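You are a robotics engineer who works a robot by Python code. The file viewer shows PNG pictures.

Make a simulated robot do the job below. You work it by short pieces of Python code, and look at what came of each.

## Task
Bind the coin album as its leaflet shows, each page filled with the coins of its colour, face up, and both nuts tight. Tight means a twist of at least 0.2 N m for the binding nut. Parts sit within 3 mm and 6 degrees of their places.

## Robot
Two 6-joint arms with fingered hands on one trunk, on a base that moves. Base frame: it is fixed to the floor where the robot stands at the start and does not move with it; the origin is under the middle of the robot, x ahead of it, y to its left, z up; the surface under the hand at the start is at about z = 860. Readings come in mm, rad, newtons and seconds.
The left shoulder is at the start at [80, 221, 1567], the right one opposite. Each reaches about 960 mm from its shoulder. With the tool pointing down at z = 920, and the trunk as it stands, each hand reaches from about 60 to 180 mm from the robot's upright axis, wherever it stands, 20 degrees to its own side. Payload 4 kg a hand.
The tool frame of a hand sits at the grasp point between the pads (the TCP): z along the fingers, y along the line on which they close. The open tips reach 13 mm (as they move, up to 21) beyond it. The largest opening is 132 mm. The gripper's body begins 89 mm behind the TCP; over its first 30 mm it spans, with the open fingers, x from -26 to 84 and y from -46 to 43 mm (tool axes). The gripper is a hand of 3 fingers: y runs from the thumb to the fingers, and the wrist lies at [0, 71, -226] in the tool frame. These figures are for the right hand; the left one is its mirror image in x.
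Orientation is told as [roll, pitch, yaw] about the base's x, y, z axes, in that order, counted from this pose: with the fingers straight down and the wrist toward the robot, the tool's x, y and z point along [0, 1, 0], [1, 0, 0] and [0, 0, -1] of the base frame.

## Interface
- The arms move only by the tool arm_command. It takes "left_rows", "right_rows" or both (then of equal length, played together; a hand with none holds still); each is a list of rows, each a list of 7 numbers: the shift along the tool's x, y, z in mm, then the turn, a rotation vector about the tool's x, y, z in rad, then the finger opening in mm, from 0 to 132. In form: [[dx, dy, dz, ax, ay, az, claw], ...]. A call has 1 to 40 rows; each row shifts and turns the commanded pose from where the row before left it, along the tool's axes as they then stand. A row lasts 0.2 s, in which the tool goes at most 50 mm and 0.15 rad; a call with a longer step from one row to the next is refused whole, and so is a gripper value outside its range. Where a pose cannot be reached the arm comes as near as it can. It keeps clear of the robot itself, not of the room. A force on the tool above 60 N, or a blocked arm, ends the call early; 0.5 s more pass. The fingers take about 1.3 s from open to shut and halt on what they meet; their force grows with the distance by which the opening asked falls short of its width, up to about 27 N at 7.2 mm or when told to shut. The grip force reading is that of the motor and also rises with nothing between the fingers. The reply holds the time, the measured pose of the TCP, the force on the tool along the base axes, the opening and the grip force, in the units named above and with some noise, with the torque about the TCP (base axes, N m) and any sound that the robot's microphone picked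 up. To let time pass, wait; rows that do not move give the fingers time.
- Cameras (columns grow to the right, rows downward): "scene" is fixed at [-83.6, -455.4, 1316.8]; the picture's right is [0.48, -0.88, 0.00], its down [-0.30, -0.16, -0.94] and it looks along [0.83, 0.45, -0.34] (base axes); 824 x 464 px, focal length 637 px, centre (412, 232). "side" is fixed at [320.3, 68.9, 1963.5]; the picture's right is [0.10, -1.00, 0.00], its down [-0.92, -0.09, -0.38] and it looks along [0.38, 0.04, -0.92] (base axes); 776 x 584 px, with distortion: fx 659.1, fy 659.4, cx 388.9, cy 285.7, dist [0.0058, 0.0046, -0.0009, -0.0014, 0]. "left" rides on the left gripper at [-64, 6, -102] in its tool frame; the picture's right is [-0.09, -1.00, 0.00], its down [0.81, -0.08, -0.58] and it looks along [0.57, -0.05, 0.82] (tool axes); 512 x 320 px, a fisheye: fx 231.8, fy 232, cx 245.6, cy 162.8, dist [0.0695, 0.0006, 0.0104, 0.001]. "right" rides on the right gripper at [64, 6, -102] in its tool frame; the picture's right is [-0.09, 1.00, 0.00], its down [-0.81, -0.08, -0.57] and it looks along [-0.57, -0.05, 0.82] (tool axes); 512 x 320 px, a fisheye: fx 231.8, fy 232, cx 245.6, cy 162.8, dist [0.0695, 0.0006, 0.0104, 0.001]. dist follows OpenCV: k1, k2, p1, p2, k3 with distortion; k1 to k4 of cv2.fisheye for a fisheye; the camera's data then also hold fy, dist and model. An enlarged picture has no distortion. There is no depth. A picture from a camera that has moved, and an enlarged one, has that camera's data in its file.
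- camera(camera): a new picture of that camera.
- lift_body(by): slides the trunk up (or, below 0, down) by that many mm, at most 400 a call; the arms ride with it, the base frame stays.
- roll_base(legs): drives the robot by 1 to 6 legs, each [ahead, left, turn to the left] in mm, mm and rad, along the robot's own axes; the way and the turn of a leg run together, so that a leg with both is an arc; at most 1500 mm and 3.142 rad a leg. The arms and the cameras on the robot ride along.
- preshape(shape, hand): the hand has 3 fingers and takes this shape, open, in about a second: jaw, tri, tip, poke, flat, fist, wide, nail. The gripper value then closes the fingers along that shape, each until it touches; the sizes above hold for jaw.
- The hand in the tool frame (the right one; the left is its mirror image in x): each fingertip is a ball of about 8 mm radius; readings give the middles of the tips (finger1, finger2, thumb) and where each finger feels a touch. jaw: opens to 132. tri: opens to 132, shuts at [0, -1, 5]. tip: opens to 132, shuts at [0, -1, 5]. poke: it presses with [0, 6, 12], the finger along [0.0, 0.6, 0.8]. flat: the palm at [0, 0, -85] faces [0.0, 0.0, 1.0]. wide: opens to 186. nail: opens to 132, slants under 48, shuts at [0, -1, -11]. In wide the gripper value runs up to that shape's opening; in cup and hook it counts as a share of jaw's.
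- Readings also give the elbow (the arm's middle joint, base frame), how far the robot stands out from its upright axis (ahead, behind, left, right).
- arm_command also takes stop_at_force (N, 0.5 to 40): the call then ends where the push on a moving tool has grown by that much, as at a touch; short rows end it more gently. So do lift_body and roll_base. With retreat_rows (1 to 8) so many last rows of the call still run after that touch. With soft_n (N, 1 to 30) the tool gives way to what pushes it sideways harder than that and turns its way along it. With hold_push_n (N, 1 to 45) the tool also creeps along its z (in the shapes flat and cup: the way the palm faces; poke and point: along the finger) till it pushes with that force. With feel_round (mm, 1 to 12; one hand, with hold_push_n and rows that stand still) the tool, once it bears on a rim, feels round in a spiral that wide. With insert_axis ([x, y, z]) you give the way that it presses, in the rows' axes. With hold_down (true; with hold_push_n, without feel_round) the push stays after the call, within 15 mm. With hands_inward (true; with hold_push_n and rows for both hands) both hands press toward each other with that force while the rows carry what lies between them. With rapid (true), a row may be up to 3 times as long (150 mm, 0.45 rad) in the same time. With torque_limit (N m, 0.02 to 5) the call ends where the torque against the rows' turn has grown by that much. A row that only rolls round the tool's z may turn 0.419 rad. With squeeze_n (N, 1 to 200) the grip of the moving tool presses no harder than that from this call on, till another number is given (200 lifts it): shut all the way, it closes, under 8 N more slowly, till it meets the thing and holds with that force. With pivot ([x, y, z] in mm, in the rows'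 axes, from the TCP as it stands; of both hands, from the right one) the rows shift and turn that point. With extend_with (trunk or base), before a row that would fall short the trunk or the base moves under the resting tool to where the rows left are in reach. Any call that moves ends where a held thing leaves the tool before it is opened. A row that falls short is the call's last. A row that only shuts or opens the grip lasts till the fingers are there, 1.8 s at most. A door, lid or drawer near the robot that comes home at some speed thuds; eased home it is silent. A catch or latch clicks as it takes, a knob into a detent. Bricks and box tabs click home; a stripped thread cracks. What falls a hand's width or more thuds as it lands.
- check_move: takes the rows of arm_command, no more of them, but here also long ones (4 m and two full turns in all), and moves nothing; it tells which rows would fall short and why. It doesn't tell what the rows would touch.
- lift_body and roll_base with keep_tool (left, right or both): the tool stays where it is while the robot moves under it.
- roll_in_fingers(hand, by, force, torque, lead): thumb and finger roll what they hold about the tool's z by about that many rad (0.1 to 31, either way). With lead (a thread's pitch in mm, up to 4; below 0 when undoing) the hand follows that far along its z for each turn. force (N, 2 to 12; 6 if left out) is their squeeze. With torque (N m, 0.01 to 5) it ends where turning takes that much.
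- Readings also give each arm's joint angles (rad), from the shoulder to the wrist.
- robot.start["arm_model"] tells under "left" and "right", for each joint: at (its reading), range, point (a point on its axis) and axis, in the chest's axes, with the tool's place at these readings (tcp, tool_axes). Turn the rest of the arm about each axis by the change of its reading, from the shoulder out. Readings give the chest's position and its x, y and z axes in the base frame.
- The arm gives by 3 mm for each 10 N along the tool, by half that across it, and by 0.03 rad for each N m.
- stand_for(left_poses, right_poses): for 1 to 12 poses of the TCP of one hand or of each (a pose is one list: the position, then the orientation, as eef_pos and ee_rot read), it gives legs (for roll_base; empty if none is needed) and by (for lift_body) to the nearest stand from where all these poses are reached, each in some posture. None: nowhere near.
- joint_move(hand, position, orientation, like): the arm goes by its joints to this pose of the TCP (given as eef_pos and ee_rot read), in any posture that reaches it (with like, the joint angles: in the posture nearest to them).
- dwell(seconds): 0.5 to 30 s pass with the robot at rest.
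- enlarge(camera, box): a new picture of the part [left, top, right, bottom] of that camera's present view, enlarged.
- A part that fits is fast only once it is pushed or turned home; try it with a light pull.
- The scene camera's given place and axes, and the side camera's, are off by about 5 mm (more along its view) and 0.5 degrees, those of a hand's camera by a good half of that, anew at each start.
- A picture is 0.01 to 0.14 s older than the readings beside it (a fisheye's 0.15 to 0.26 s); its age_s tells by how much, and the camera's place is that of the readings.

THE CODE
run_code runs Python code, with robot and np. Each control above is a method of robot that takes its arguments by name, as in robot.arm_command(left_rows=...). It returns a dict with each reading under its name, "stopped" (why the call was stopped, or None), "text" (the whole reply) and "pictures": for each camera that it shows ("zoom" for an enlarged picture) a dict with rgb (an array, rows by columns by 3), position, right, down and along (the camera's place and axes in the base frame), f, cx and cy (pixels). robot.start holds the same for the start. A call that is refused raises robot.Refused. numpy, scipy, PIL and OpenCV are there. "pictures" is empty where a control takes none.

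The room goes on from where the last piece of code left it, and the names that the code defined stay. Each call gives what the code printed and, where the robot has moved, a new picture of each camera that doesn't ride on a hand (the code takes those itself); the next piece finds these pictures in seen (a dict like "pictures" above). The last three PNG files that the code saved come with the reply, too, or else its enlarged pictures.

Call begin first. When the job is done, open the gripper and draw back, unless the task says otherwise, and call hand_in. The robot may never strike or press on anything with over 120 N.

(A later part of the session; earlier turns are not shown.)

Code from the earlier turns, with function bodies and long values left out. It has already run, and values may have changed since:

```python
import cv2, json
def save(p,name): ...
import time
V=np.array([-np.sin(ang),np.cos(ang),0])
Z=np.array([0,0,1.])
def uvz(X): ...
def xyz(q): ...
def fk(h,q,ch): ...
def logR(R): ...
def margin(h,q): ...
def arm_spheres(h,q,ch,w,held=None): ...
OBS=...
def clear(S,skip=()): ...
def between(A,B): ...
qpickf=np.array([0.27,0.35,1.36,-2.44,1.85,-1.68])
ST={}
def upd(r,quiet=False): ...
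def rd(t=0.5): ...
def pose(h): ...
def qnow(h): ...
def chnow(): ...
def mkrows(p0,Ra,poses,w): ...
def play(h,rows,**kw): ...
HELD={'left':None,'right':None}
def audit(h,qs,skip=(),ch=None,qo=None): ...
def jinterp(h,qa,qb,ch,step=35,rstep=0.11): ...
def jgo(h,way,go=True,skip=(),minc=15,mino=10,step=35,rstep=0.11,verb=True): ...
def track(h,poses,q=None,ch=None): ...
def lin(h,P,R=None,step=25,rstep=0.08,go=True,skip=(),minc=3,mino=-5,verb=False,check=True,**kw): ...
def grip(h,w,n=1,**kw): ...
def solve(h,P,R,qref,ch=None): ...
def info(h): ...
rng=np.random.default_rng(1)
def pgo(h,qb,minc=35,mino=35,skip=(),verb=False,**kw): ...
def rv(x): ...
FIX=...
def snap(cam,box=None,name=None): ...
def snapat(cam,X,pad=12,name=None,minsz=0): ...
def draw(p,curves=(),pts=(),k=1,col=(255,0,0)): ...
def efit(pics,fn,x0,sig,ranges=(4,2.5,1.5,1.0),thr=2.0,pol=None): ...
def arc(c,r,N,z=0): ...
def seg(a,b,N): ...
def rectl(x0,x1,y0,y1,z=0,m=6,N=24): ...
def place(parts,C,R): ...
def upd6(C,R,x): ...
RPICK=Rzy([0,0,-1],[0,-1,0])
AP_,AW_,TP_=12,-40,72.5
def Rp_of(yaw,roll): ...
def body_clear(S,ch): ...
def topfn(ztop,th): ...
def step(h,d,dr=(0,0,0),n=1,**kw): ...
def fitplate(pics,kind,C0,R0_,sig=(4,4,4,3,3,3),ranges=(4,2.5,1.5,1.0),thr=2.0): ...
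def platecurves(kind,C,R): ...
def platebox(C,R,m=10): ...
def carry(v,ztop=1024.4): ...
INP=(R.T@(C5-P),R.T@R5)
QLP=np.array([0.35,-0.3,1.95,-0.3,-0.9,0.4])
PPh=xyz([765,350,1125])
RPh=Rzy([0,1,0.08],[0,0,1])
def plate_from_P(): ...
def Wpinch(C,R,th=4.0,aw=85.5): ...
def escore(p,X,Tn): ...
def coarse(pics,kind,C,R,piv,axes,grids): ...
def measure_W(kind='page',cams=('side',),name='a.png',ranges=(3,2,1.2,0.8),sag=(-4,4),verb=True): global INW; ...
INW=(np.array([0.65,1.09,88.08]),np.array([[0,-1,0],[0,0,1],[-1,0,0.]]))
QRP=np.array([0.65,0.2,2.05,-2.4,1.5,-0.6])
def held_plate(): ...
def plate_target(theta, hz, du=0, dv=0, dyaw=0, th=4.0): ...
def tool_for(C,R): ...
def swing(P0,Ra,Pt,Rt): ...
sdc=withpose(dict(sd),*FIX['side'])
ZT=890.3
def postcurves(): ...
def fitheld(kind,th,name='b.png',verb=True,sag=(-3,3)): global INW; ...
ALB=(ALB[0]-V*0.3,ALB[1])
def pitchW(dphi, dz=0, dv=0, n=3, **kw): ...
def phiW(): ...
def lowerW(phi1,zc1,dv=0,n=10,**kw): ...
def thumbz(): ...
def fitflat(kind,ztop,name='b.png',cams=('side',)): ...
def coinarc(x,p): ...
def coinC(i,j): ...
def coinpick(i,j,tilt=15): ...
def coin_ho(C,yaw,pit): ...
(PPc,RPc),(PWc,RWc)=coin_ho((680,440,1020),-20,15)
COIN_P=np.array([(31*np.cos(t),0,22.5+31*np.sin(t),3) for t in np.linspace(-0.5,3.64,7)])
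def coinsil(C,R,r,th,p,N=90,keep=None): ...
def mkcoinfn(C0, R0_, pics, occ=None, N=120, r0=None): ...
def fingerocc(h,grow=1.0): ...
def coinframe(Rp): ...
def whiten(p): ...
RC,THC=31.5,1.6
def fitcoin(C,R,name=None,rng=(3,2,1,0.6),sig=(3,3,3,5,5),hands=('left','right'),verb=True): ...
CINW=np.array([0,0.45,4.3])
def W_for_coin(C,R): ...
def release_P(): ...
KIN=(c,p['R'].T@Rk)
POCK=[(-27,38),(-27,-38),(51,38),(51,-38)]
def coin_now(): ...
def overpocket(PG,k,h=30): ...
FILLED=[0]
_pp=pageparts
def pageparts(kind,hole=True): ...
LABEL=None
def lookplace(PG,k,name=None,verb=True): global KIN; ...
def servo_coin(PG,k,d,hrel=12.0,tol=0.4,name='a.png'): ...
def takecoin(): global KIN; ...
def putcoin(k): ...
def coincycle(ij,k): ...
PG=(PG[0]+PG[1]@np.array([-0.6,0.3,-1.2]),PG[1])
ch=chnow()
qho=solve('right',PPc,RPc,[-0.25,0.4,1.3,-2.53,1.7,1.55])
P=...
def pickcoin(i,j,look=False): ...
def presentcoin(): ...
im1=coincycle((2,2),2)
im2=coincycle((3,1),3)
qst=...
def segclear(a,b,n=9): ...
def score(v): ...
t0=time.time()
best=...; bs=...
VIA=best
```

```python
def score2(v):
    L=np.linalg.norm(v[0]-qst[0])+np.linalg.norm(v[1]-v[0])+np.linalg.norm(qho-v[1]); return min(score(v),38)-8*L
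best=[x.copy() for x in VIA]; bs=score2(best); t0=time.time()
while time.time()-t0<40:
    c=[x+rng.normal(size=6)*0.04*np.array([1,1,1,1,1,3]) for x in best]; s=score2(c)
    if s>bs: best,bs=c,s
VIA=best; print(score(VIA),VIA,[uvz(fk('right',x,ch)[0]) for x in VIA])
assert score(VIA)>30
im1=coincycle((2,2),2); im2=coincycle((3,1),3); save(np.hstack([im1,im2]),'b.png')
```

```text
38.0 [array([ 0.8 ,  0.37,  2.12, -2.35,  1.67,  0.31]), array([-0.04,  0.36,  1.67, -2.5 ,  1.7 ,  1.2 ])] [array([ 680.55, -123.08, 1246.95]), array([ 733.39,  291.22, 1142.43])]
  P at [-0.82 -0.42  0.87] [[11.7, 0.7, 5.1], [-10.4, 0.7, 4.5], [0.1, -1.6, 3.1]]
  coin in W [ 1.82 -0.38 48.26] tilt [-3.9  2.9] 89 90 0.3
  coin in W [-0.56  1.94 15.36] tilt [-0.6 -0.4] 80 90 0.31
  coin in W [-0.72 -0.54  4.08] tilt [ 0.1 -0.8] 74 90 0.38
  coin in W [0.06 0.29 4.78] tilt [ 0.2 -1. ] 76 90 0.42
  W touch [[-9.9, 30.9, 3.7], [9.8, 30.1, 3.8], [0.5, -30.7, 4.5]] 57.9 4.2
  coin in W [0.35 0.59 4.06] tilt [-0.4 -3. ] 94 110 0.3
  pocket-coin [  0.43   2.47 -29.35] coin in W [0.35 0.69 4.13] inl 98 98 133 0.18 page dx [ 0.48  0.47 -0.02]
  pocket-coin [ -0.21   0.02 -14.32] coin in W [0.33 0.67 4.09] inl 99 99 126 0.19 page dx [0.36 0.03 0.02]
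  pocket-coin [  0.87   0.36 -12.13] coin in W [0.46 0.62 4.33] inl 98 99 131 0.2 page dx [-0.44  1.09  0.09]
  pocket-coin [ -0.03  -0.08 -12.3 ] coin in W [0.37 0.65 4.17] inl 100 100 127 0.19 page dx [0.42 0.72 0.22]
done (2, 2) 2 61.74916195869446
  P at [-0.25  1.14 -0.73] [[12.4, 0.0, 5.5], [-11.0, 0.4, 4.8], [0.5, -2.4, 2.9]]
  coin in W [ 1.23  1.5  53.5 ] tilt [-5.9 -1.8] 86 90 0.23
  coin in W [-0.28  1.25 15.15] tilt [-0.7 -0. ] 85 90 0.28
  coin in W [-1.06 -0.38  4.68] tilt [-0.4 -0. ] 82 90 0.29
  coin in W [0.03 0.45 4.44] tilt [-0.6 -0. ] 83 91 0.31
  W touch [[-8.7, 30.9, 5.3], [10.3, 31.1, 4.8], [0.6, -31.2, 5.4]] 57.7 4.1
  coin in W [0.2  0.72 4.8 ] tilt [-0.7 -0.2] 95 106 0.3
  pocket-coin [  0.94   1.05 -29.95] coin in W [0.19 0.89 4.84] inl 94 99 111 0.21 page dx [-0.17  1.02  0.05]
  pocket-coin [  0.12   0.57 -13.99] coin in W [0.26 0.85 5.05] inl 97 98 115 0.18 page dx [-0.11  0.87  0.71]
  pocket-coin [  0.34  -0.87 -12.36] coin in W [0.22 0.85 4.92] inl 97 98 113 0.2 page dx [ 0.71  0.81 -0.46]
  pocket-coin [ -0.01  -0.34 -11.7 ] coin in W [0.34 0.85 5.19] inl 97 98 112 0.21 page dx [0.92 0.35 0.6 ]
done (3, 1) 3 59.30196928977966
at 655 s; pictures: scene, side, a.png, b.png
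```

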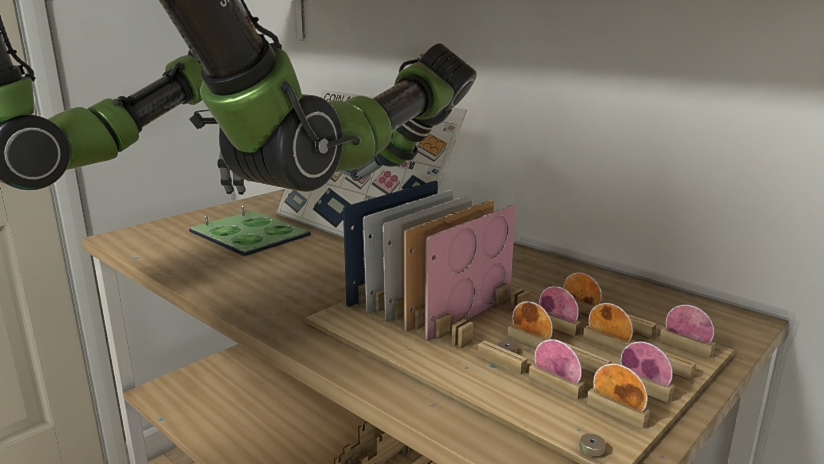

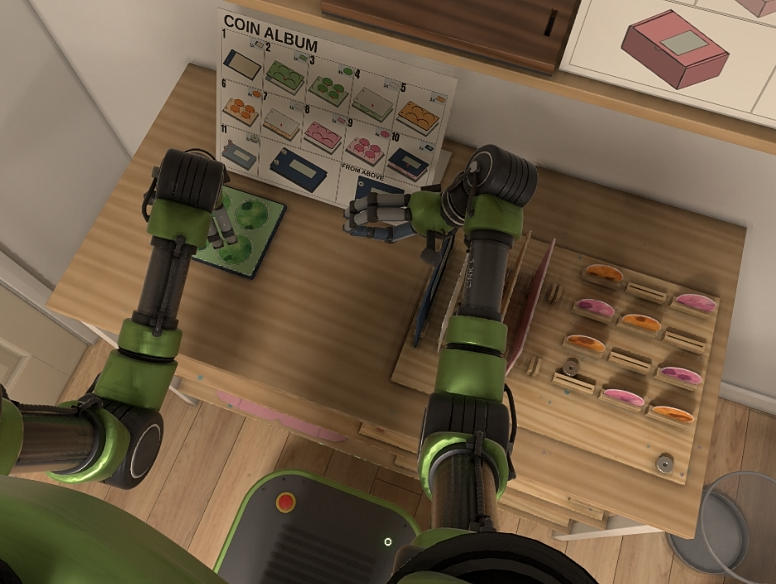

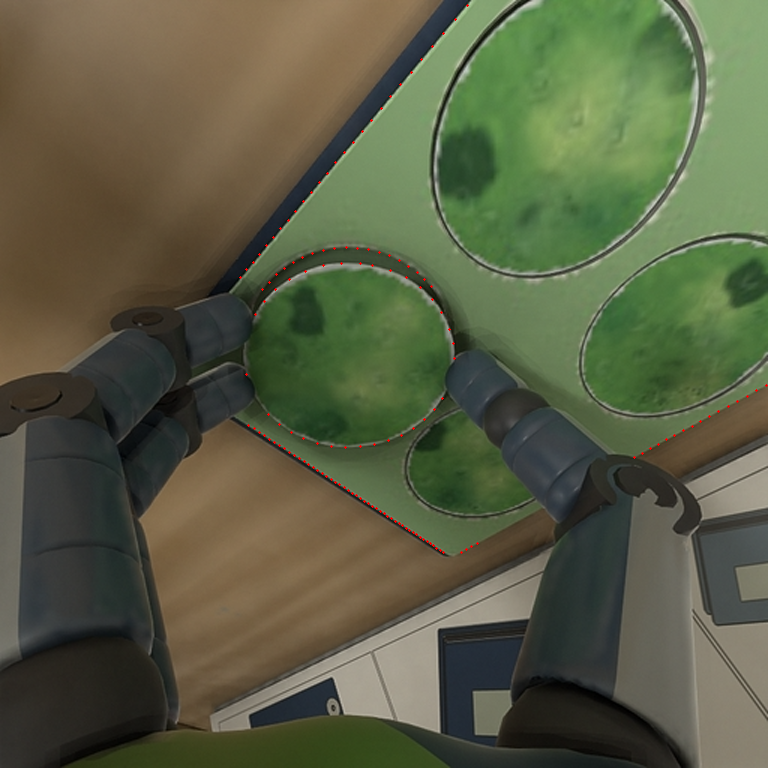

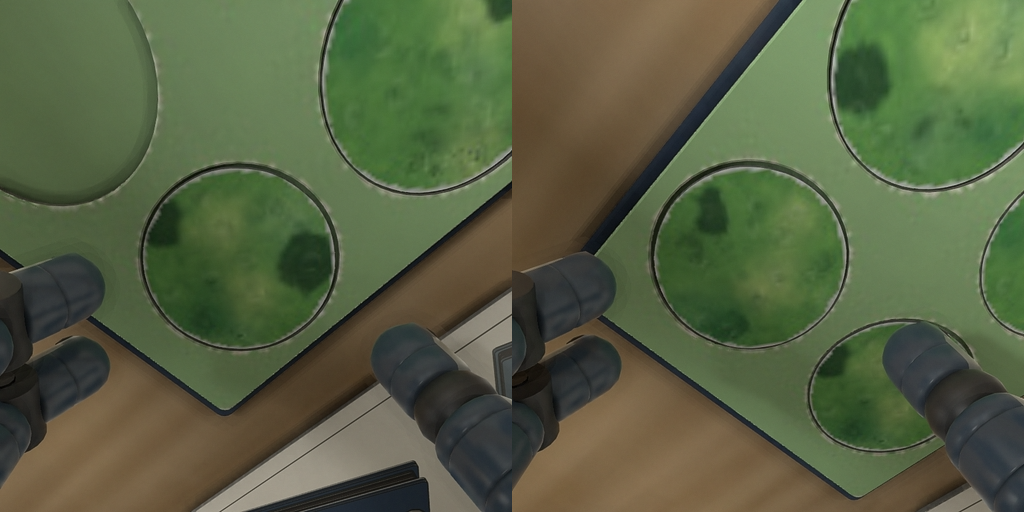

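```python
def checkpage(PG):
    bx=platebox(PG[0],PG[1],8); a=snapat('scene',bx,2)['rgb']; b=snapat('side',bx,2)['rgb']
    save(cv2.resize(a,None,fx=1.6,fy=1.6),'a.png'); save(b,'b.png')
def topage_mode():
    upd(robot.lift_body(by=float(1567-ST['chest position'][2]))); grip('left',30,squeeze_n=200); pgo('left',QLP,verb=True)
topage_mode(); checkpage(PG)
def abovepage(v,ztop=1024.4,th=4.0,w=12,vis=True):
    q=solve('right',xyz([730,v,ztop+50]),Rp_of(-90,-8),qpickf); pgo('right',q,minc=25,verb=True); grip('right',w)
    lin('right',xyz([738,v,ztop+18]),RPICK,skip=('pages',)); rd()
    p=snap('right',[170,60,330,220]); P,R=p['P'],p['R']
    x,inf=efit([p],topfn(ztop,th),[v,0],[2,1],ranges=(2,1.2,0.8)); print(x,inf['inl'],inf['med'],'tcp',uvz(P),'tips',uvz(P+p['tips']@R.T)[:,1])
    save(draw(p,[topfn(ztop,th)(x,p)[0]],k=1.6),'c.png'); return x,P
x,P=abovepage(141,th=1.0,w=10)
```

```text
jgo left 36 {'room': (143.6, 'shelf', 1), 'other': (164.5, (5, 10)), 'body': 35.8, 'margin': 0.47, 'minJ6': 0.9}
jgo right 34 {'room': (8.9, 'shelf', 3), 'other': (248.7, (6, 3)), 'body': 115.5, 'margin': 0.15, 'minJ6': 1.76}
[143.11  -1.12] 64 0.25 tcp [ 739.08  141.03 1043.34] tips [127.5  127.56 155.03]
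at 676 s; pictures: scene, side, a.png, b.png, c.png
```

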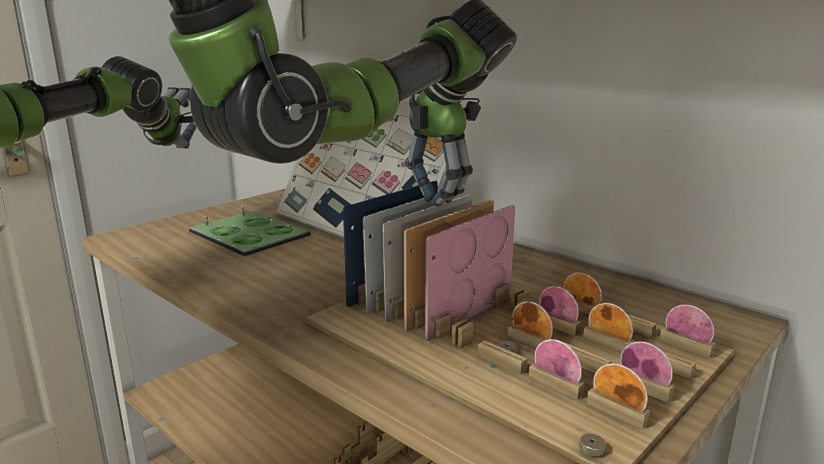

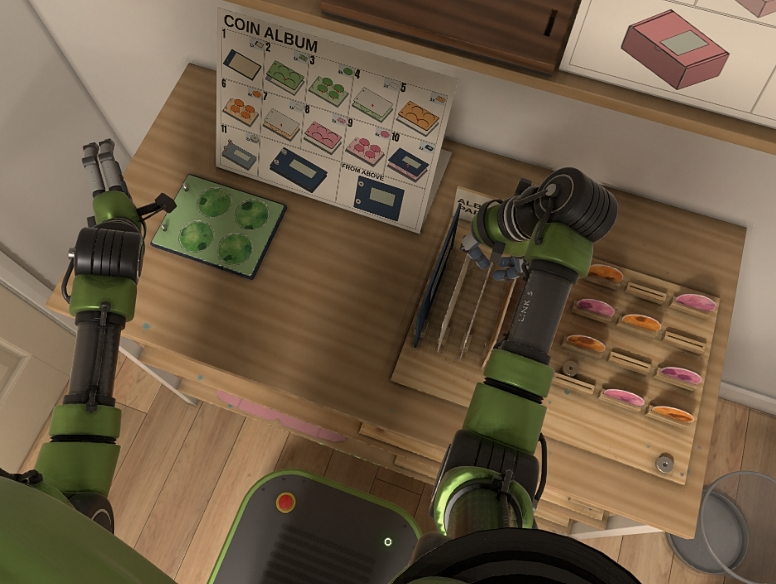

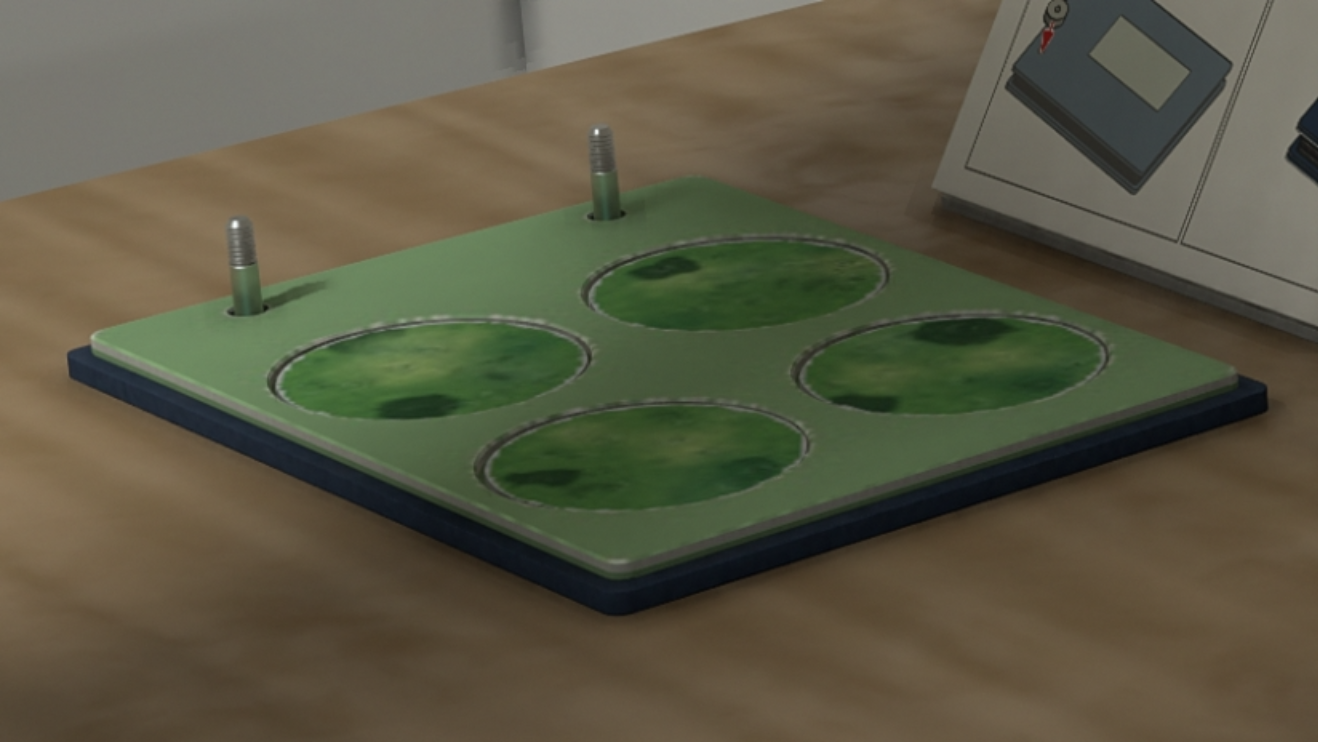

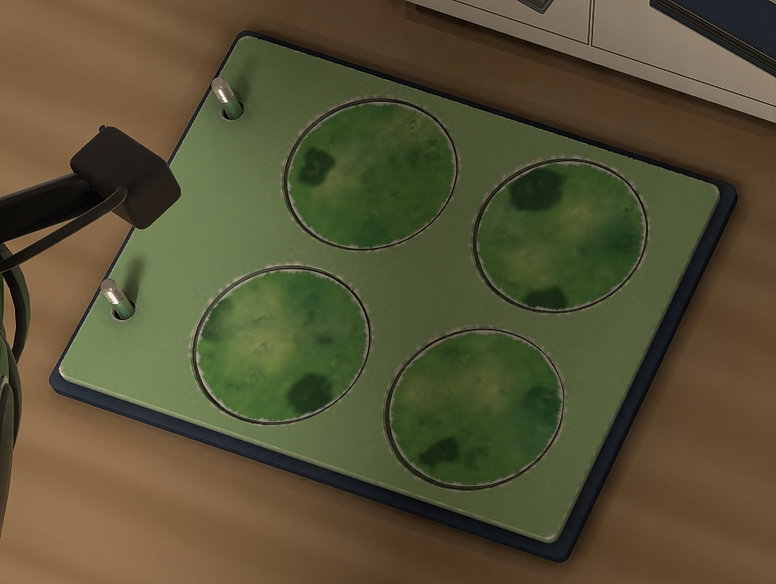

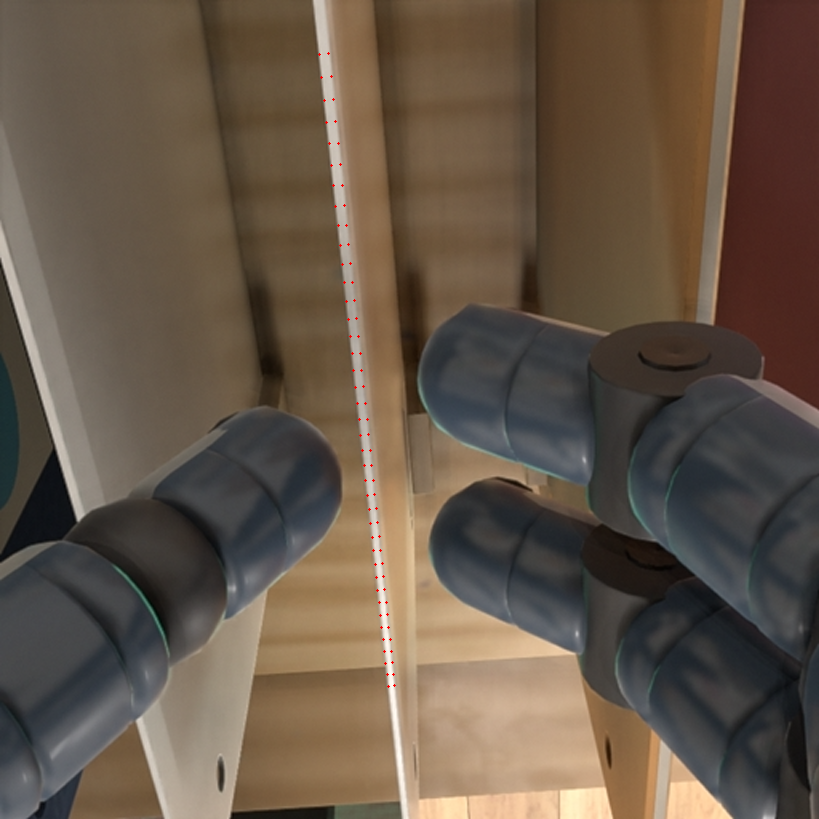

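```python
def okseg(h,qa,qb,ch,B,minc,mino,skip=()):
    n=int(np.abs(qb-qa).max()/0.06)+2; oth=tuple(k for k in OBS if k not in ('shelf','wall'))
    for t in np.linspace(0,1,n):
        q=qa+(qb-qa)*t; A=arm_spheres(h,q,ch,ST[h+'_width'],HELD[h])
        if clear(A,skip)[0]<minc or clear(A,oth)[0]<24 or between(A,B)[0]<mino or body_clear(A,ch)<8: return False
    return True
def pinchpage(vtop,P,ztop=1024.4):
    step('right',V*(vtop-0.3-uvz(P)[1])); 
    r=step('right',Z*(ztop-5.6-P[2]),n=5,stop_at_force=3); assert not r['stopped']
    rd(); a=snap('right',[150,70,350,270])['rgb']
    grip('right',0,n=3,squeeze_n=200); rd(); info('right'); b=snap('right',[150,70,350,270])['rgb']
    assert ST['right_gripper_force']>20 and sum(t is not None for t in ST.get('right_touch',[]))==3
    r=step('right',Z*48,n=8,stop_at_force=8); assert not r['stopped']
    rd(); info('right'); c=snap('right',[150,70,350,270])['rgb']; save(np.hstack([a,b,c]),'a.png')
pinchpage(143.1,P)
```

```text
right uvz [ 737.63  142.61 1018.9 ] z [ 0. -0. -1.] y [-0. -1.  0.] q [ 0.01  0.27  1.49 -2.44  1.72 -1.46] w 0.0 gf 27.0 F [-0.02, -0.14, -0.28] [('right_touch', [[12.2, 2.4, 4.7], [-10.9, 0.7, 5.0], [-0.9, -0.2, 1.9]])]
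right uvz [ 737.87  142.06 1066.3 ] z [ 0.01 -0.   -1.  ] y [-0. -1.  0.] q [ 0.01  0.29  1.61 -2.42  1.82 -1.38] w 0.0 gf 27.1 F [0.0, 0.08, -0.65] [('right_touch', [[12.1, 2.1, 4.6], [-10.7, 0.8, 3.7], [-0.2, 0.3, 2.7]])]
at 683 s; pictures: scene, side, a.png
```

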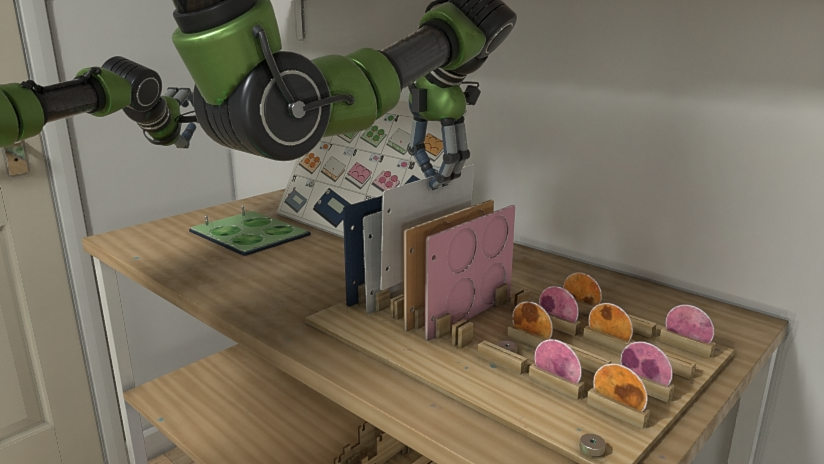

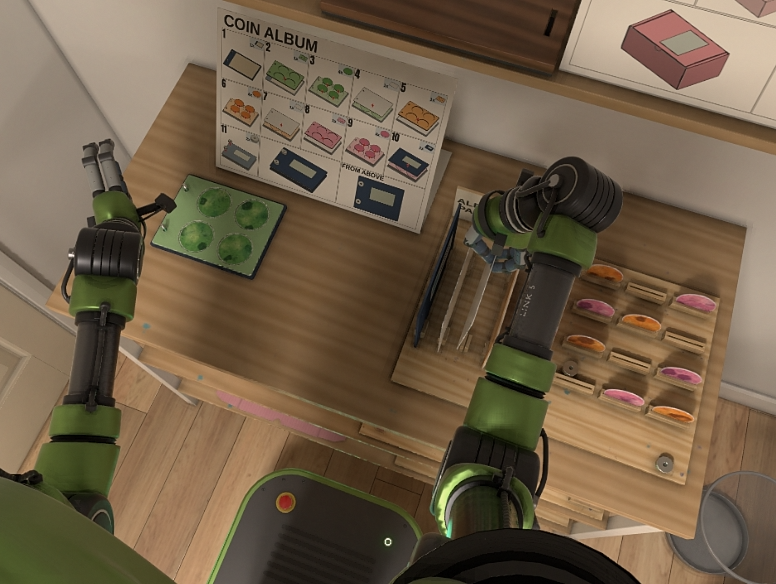

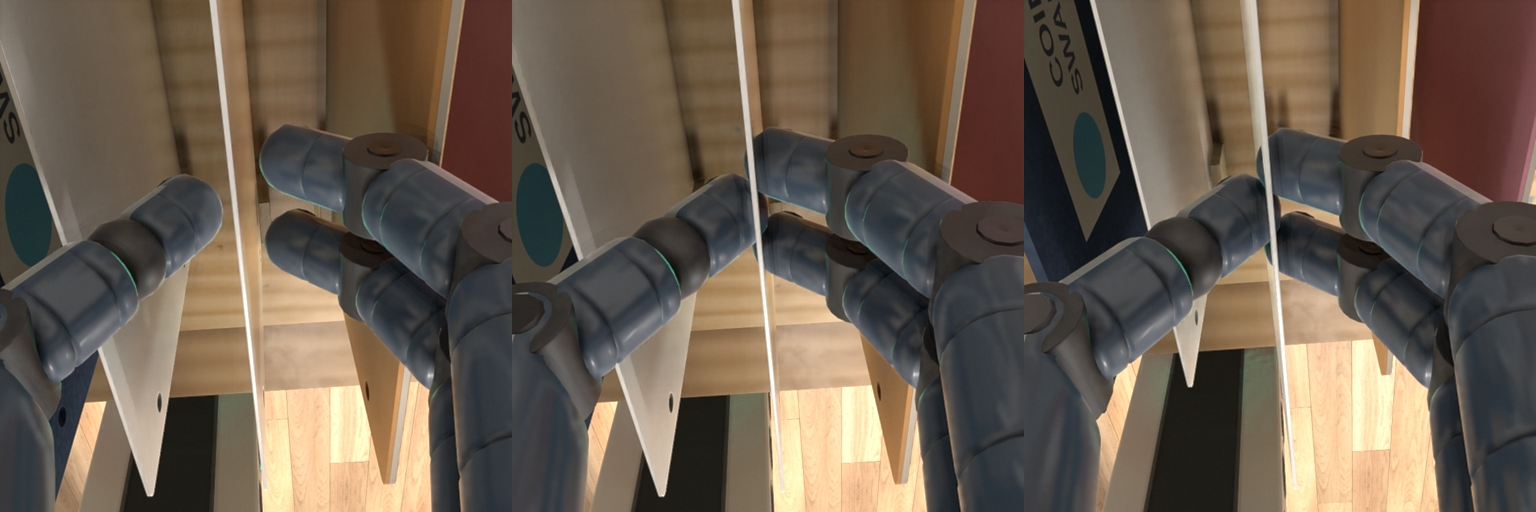

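```python
def measure_P(kind,name='a.png',sag=(-2,16)):
    global INP
    P,Rp=pose('right'); C,R=plate_from_P(); piv=P+Rp[:,2]*4
    bx=np.vstack([piv+(platebox(C,R)-piv)@rv(Rp[:,0]*np.radians(a)).T for a in sag]); pics=[snapat('side',bx,3)]
    best=(-1e9,)
    for da in (-3,0,3):
      for dt in (-2,0,2):
        b=coarse(pics,kind,C+R[:,0]*da+R[:,1]*dt,R,piv,[Rp[:,0],Rp[:,1]],[np.arange(sag[0],sag[1]+.1,1.0),np.arange(-5,5.1,1.0)])
        if b[0]>best[0]: best=b
    s,C,R,g=best
    C,R,x,inf=fitplate(pics,kind,C,R,sig=(3,3,1.5,3,3,3),ranges=(3,2,1.2,0.8)); INP=(Rp.T@(C-P),Rp.T@R)
    print('coarse',g,x,inf['inl'],inf['n'],inf['med'],'tips on page',((P+np.array(ST['right_fingertips'])@Rp.T-C)@R).round(1).tolist())
    if name: save(draw(pics[0],platecurves(kind,C,R),k=1.3),name)
    return C,R
def present_plate(v,kind,th,ztop=1024.4):
    global INP
    carry(v,ztop)
    lin('right',PPh,RPh,step=15,rstep=0.06); rd(1.0); info('right')
    INP=(np.array([-11.5,th/2,TP_+(ztop-1024.4)/2-0.3]),np.array([[1,0,0],[0,0,1],[0,-1,0.]]))
    return measure_P(kind)
C6,R6=present_plate(142,'sheet',1.3)
```

```text
{'room': (24.7, 'sign', 43), 'other': (307.7, (44, 18)), 'body': 111.6, 'margin': 0.18, 'minJ6': 1.73} {'room': (23.8, 'pages', 24), 'other': (87.4, (24, 3)), 'body': 68.6, 'margin': 0.15, 'minJ6': 0.99}
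right uvz [ 695.5   331.77 1195.8 ] z [ 0.07  0.86 -0.5 ] y [-1.    0.09  0.  ] q [-0.18 -0.01  2.04 -2.54  1.    0.64] w 0.0 gf 27.0 F [0.11, 0.04, -0.45] [('right_touch', [[11.7, 0.5, 4.5], [-11.0, 0.7, 4.3], [0.4, -0.4, 4.2]])]
right uvz [ 762.77  351.29 1125.5 ] z [0.   1.   0.08] y [ 0.   -0.08  1.  ] q [-0.08  0.36  1.17 -2.19  1.48  1.58] w 0.0 gf 26.4 F [0.13, -0.1, -0.25] [('right_touch', [[12.2, 1.1, 3.4], [-10.7, 0.6, 4.4], [-0.5, -0.8, 4.0]])]
coarse (np.float64(6.0), np.float64(0.0)) [-3.05 -1.06 -1.63 -0.6  -2.14  0.32] 178 200 0.15 tips on page [[23.5, 68.0, 7.9], [-0.1, 67.7, 7.6], [10.8, 67.1, -5.2]]
at 705 s; pictures: scene, side, a.png
```

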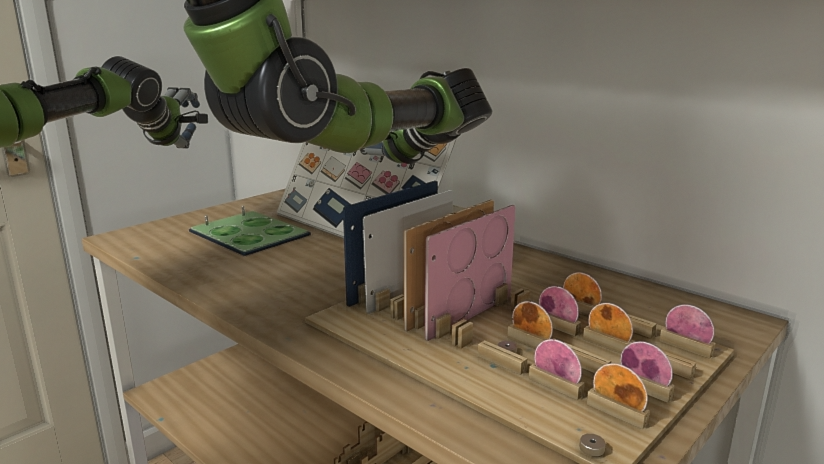

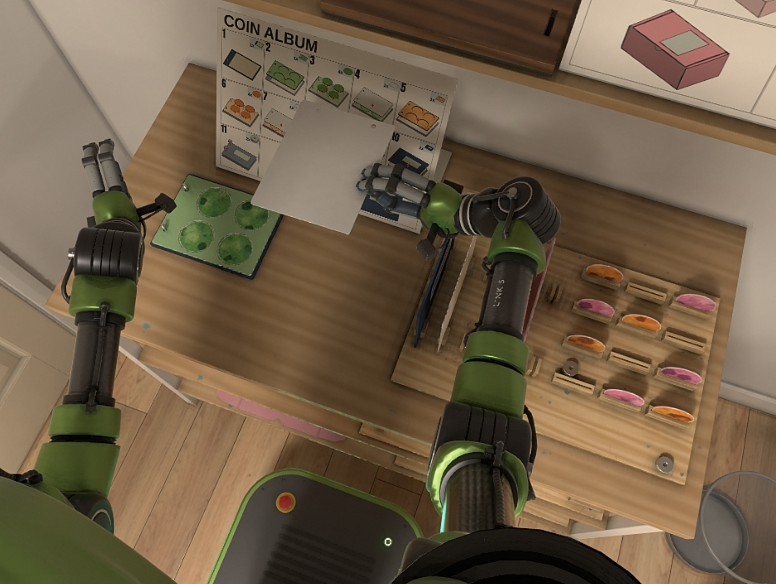

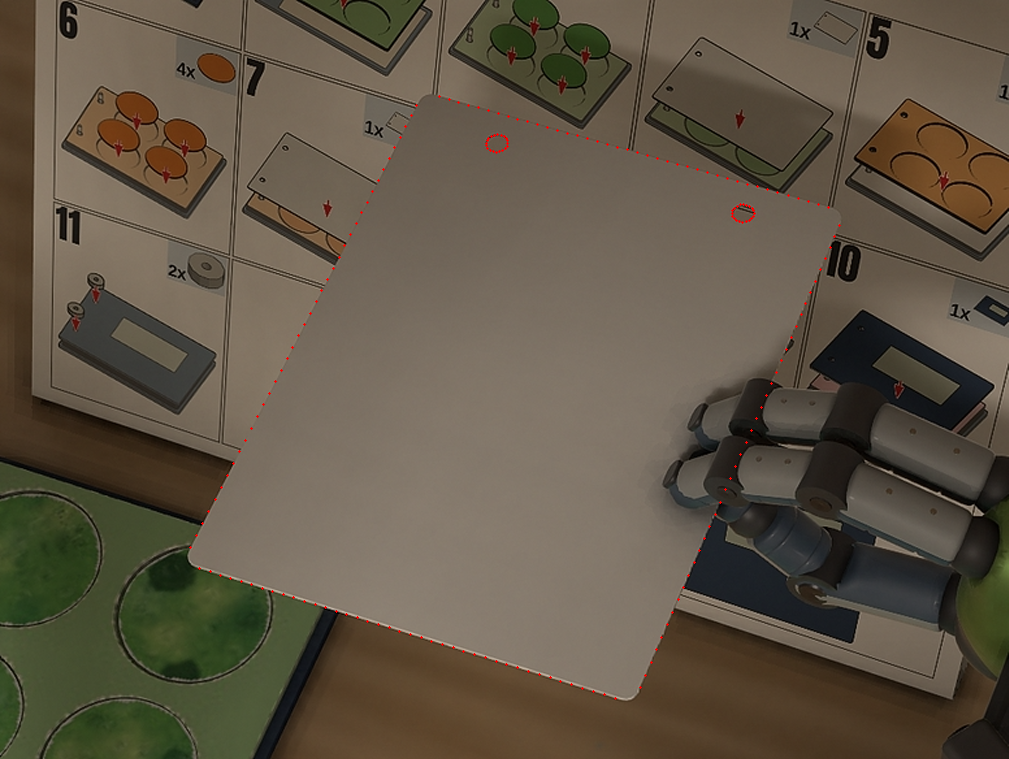

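```python
def takeplate(C,R,kind,th,half=100):
    global INW
    # the pinch itself fixes the height at the right hand's tips
    P,Rp=pose('right'); tp=(P+np.array(ST['right_fingertips'])@Rp.T-C)@R; dz=(tp[0,2]+tp[1,2])/4+tp[2,2]/2+th/2
    o,_=FIX['side']; d=(o-C)/np.linalg.norm(o-C); C=C+d*dz/(d@R[:,2]); print('height fix',dz)
    PW,RW=Wpinch(C,R,th,half-11)
    qw=solve('left',PW-60*RW[:,2],RW,[-0.44,-0.38,1.99,-0.45,-0.84,0.61]); pgo('left',qw,mino=25)
    lin('left',PW-32*RW[:,2],RW,mino=-20); rd()
    pl=snap('left',[160,40,340,260]); C0=C
    fn=lambda x,p: place([seg([half,-50,z],[half,50,z],50) for z in (0,-th)],*upd6(C0,R,[0,0,x[0],x[1],0,0]))
    best=max((escore(pl,*fn([z,r_],pl)),z,r_) for z in np.arange(-4,4.1,0.4) for r_ in (-1.5,0,1.5))
    x,inf=efit([pl],fn,best[1:],[1,1.5],ranges=(0.8,0.5)); C,R=upd6(C0,R,[0,0,x[0],x[1],0,0]); print('edge fix',x,inf['inl'])
    im=draw(pl,[fn(x,pl)[0][::3]])
    PW,RW2=Wpinch(C,R,th,half-11); P=pl['P']
    r=step('left',PW-P,n=5,stop_at_force=3); assert not r['stopped']; rd(); b=snap('left',[160,60,340,240])['rgb']
    grip('left',10); grip('left',0,n=3,squeeze_n=200); rd(); info('left')
    assert ST['left_gripper_force']>20 and all(t is not None for t in ST['left_touch'])
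    P,Rw=pose('left'); INW=(Rw.T@(C-P),Rw.T@R)
    save(np.hstack([im,b]),'b.png')
    grip('right',36); rd(); P,R=pose('right'); step('right',-R[:,2]*40,n=4); HELD['right']=None
    P,R=pose('right'); lin('right',P+xyz([-30,-120,40])); rd()
    C,R=measure_W(kind,sag=(-1,24)); HELD['left']=held_plate(); return C,R
C7,R7=takeplate(C6,R6,'sheet',1.3)
```

```text
height fix 1.9409673888797911
Traceback (most recent call last):
  File "code78", line 24, in <module>
    C7,R7=takeplate(C6,R6,'sheet',1.3)
          ~~~~~~~~~^^^^^^^^^^^^^^^^^^^
  File "code78", line 12, in takeplate
    best=max((escore(pl,*fn([z,r_],pl)),z,r_) for z in np.arange(-4,4.1,0.4) for r_ in (-1.5,0,1.5))
  File "code78", line 12, in <genexpr>
    best=max((escore(pl,*fn([z,r_],pl)),z,r_) for z in np.arange(-4,4.1,0.4) for r_ in (-1.5,0,1.5))
                         ~~^^^^^^^^^^^
  File "code78", line 11, in <lambda>
    fn=lambda x,p: place([seg([half,-50,z],[half,50,z],50) for z in (0,-th)],*upd6(C0,R,[0,0,x[0],x[1],0,0]))
                                                                              ~~~~^^^^^^^^^^^^^^^^^^^^^^^^^^
TypeError: unsupported operand type(s) for /: 'list' and 'int'
at 712 s; pictures: scene, side, 757_zoom.png
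```

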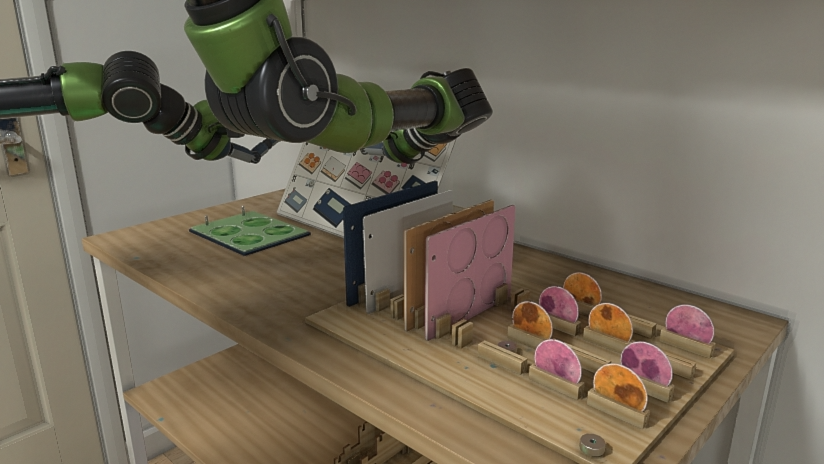

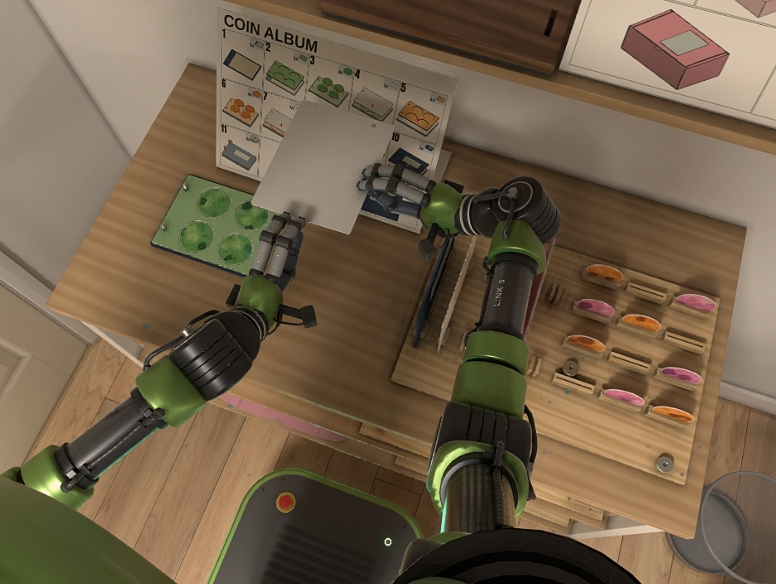

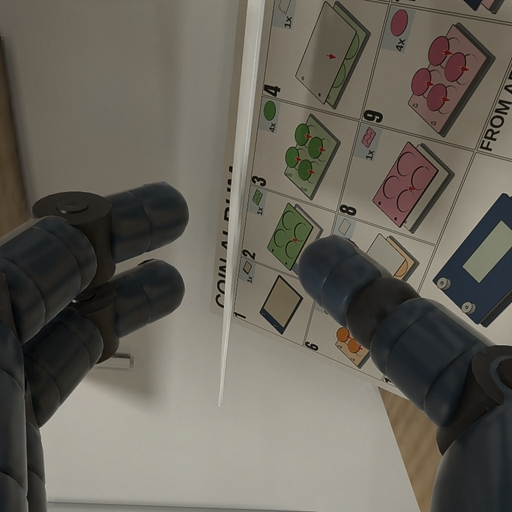

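```python
def upd6(C,R,x):
    x=np.array(x,float); return C+R@x[:3],R@rv(x[3:6]/100)
C7,R7=takeplate(C6,R6,'sheet',1.3)
```

```text
height fix 2.215924832481208
edge fix [ 0.38 -0.64] 61
left uvz [ 683.32  423.71 1127.7 ] z [ 1.   -0.   -0.02] y [0.02 0.01 1.  ] q [-0.45 -0.43  2.09 -0.42 -0.91  0.59] w 0.0 gf 27.0 F [1.21, -0.94, -0.15] [('left_touch', [[-10.8, 0.8, 4.7], [10.9, 1.0, 5.3], [-0.1, 0.2, 2.8]])]
coarse (np.float64(13.0), np.float64(1.0)) [-1.53 -0.61 -1.61  1.3   0.66  0.05] 170 200 0.12 sag deg 12.58 tips on page [[87.8, 10.5, 7.6], [88.1, -13.1, 7.9], [86.6, -1.3, -3.6]]
at 725 s; pictures: scene, side, b.png, a.png
```

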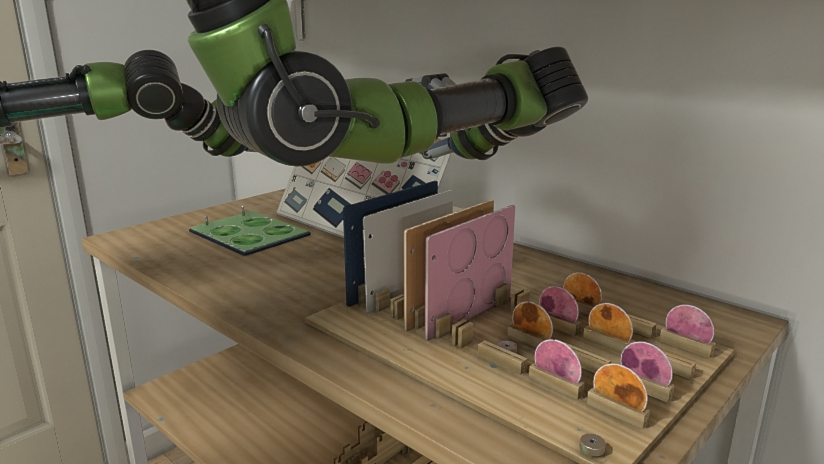

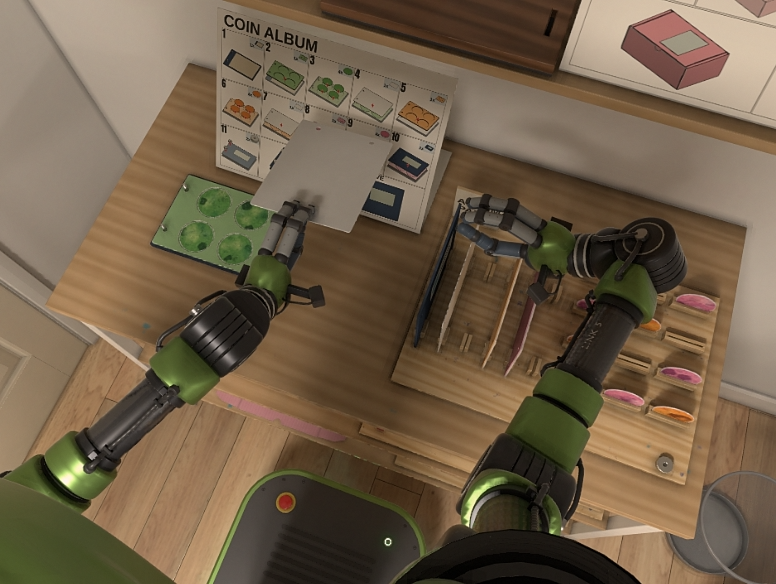

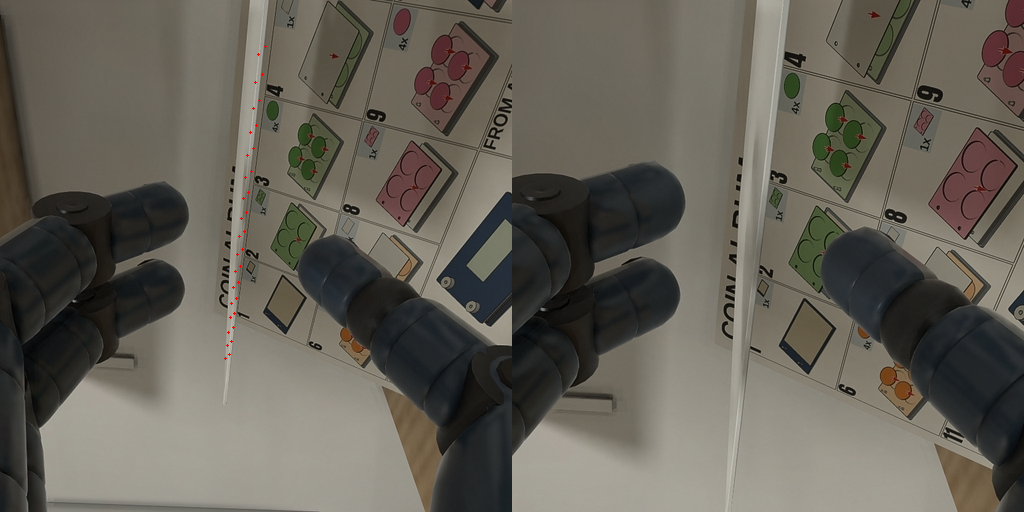

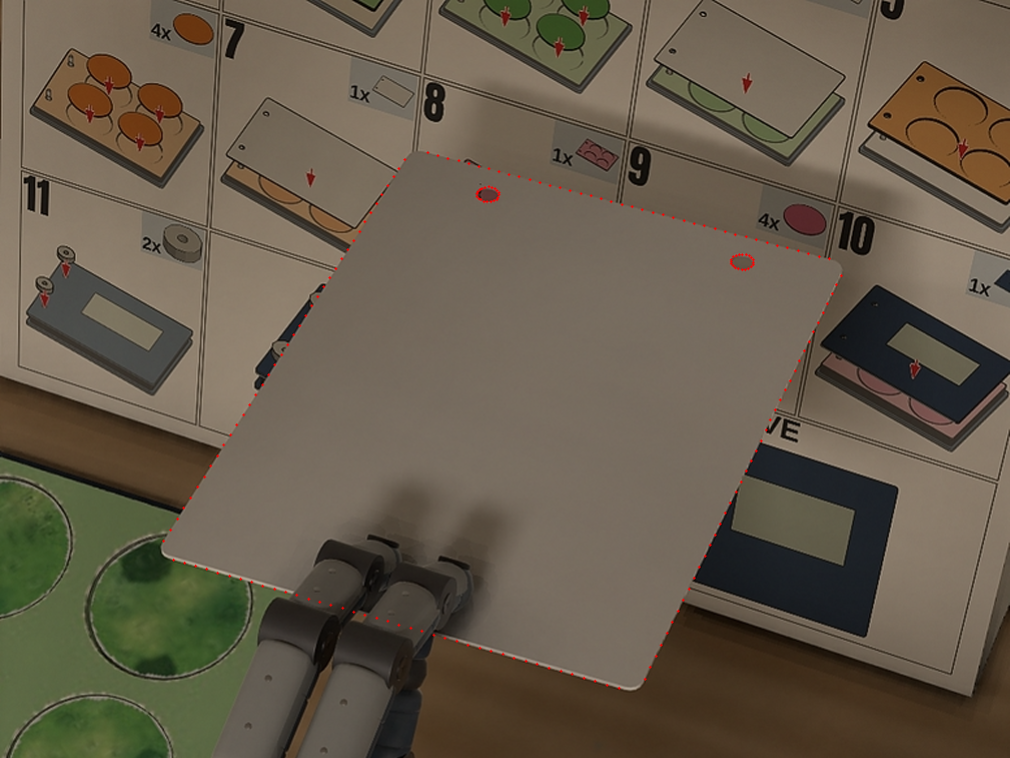

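```python
_pp2=pageparts
def pageparts(kind,hole=True):
    if kind=='sheet': return rectl(-99.78,99.78,-77.32,77.32,N=40)+[arc((-88,s*45),3.7,20) for s in (1,-1)]
    return _pp2(kind)
outl=[rectl(-103.7,103.7,-80.8,80.8,N=50)[i] for i in (2,3)]+[rectl(-103.7,103.7,-80.8,80.8,z=-4.2,N=50)[i] for i in (0,1)]
def albfit(p,A):
    fn=lambda x,p: place(outl,*upd6(*A,x))
    x,inf=efit([p],fn,np.zeros(6),[3,3,0.01,0.001,0.001,2],ranges=(1.8,1.2,0.7,0.5)); return upd6(*A,x),inf
ALB0=(ALB[0].copy(),ALB[1].copy()); REF,inf=albfit(dict(sdc),ALB0); print('ref',uvz(REF[0]-ALB0[0]),inf['inl'])
def fitalbum(name='c.png'):
    global ALB
    p=snapat('side',platebox(ALB[0]+Z*8,ALB[1],14),2)
    A0=(ALB[0]+ALB[1]@(ALB0[1].T@(REF[0]-ALB0[0])),ALB[1]@ALB0[1].T@REF[1]); A,inf=albfit(p,A0)
    R=A[1]@REF[1].T@ALB0[1]; ALB=(A[0]-R@(ALB0[1].T@(REF[0]-ALB0[0])),R)
    print('album shift',uvz(ALB[0]-ALB0[0]),'yaw mrad',round(1000*logR(ALB[1]@ALB0[1].T)[2],1),inf['inl'],inf['n'])
    if name: save(draw(p,postcurves()+[place(outl,*A)[0][::2]],k=1.6),name)
def toalbum(kind,th):
    pgo('right',QRP,minc=25); 
    upd(robot.lift_body(by=float(1477-ST['chest position'][2]),keep_tool='left')); rd()
    P0,Ra=pose('left'); lin('left',P0+xyz([-10,-50,0]),mino=20); rd(); fitalbum()
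    Pt,Rt=tool_for(*plate_target(10,ZT+25,th=th)); P0,Ra=pose('left'); ps=swing(P0,Ra,Pt,Rt); qs=track('left',ps); a=audit('left',qs); print(a); assert a['room'][0]>10 and a['margin']>0.03
    r=play('left',mkrows(P0,Ra,ps,0)); assert not r['stopped']; rd(1.0)
    return fitheld(kind,th,sag=(-6,5))
C8,R8,d=toalbum('sheet',1.3)
```

```text
ref [-0.27  0.38  0.  ] 139
album shift [-0.05 -0.99 -0.  ] yaw mrad -1.2 140 200
{'room': (17.9, 'posts', 23), 'other': (220.0, (3, 20)), 'body': 54.6, 'margin': 0.19, 'minJ6': 1.27}
inl 290 320 0.1 sag 12.2 tilt 9.7 holes-posts [[0.72, -3.19, 27.9], [0.7, -3.73, 26.12]]
at 749 s; pictures: scene, side, c.png, b.png
```

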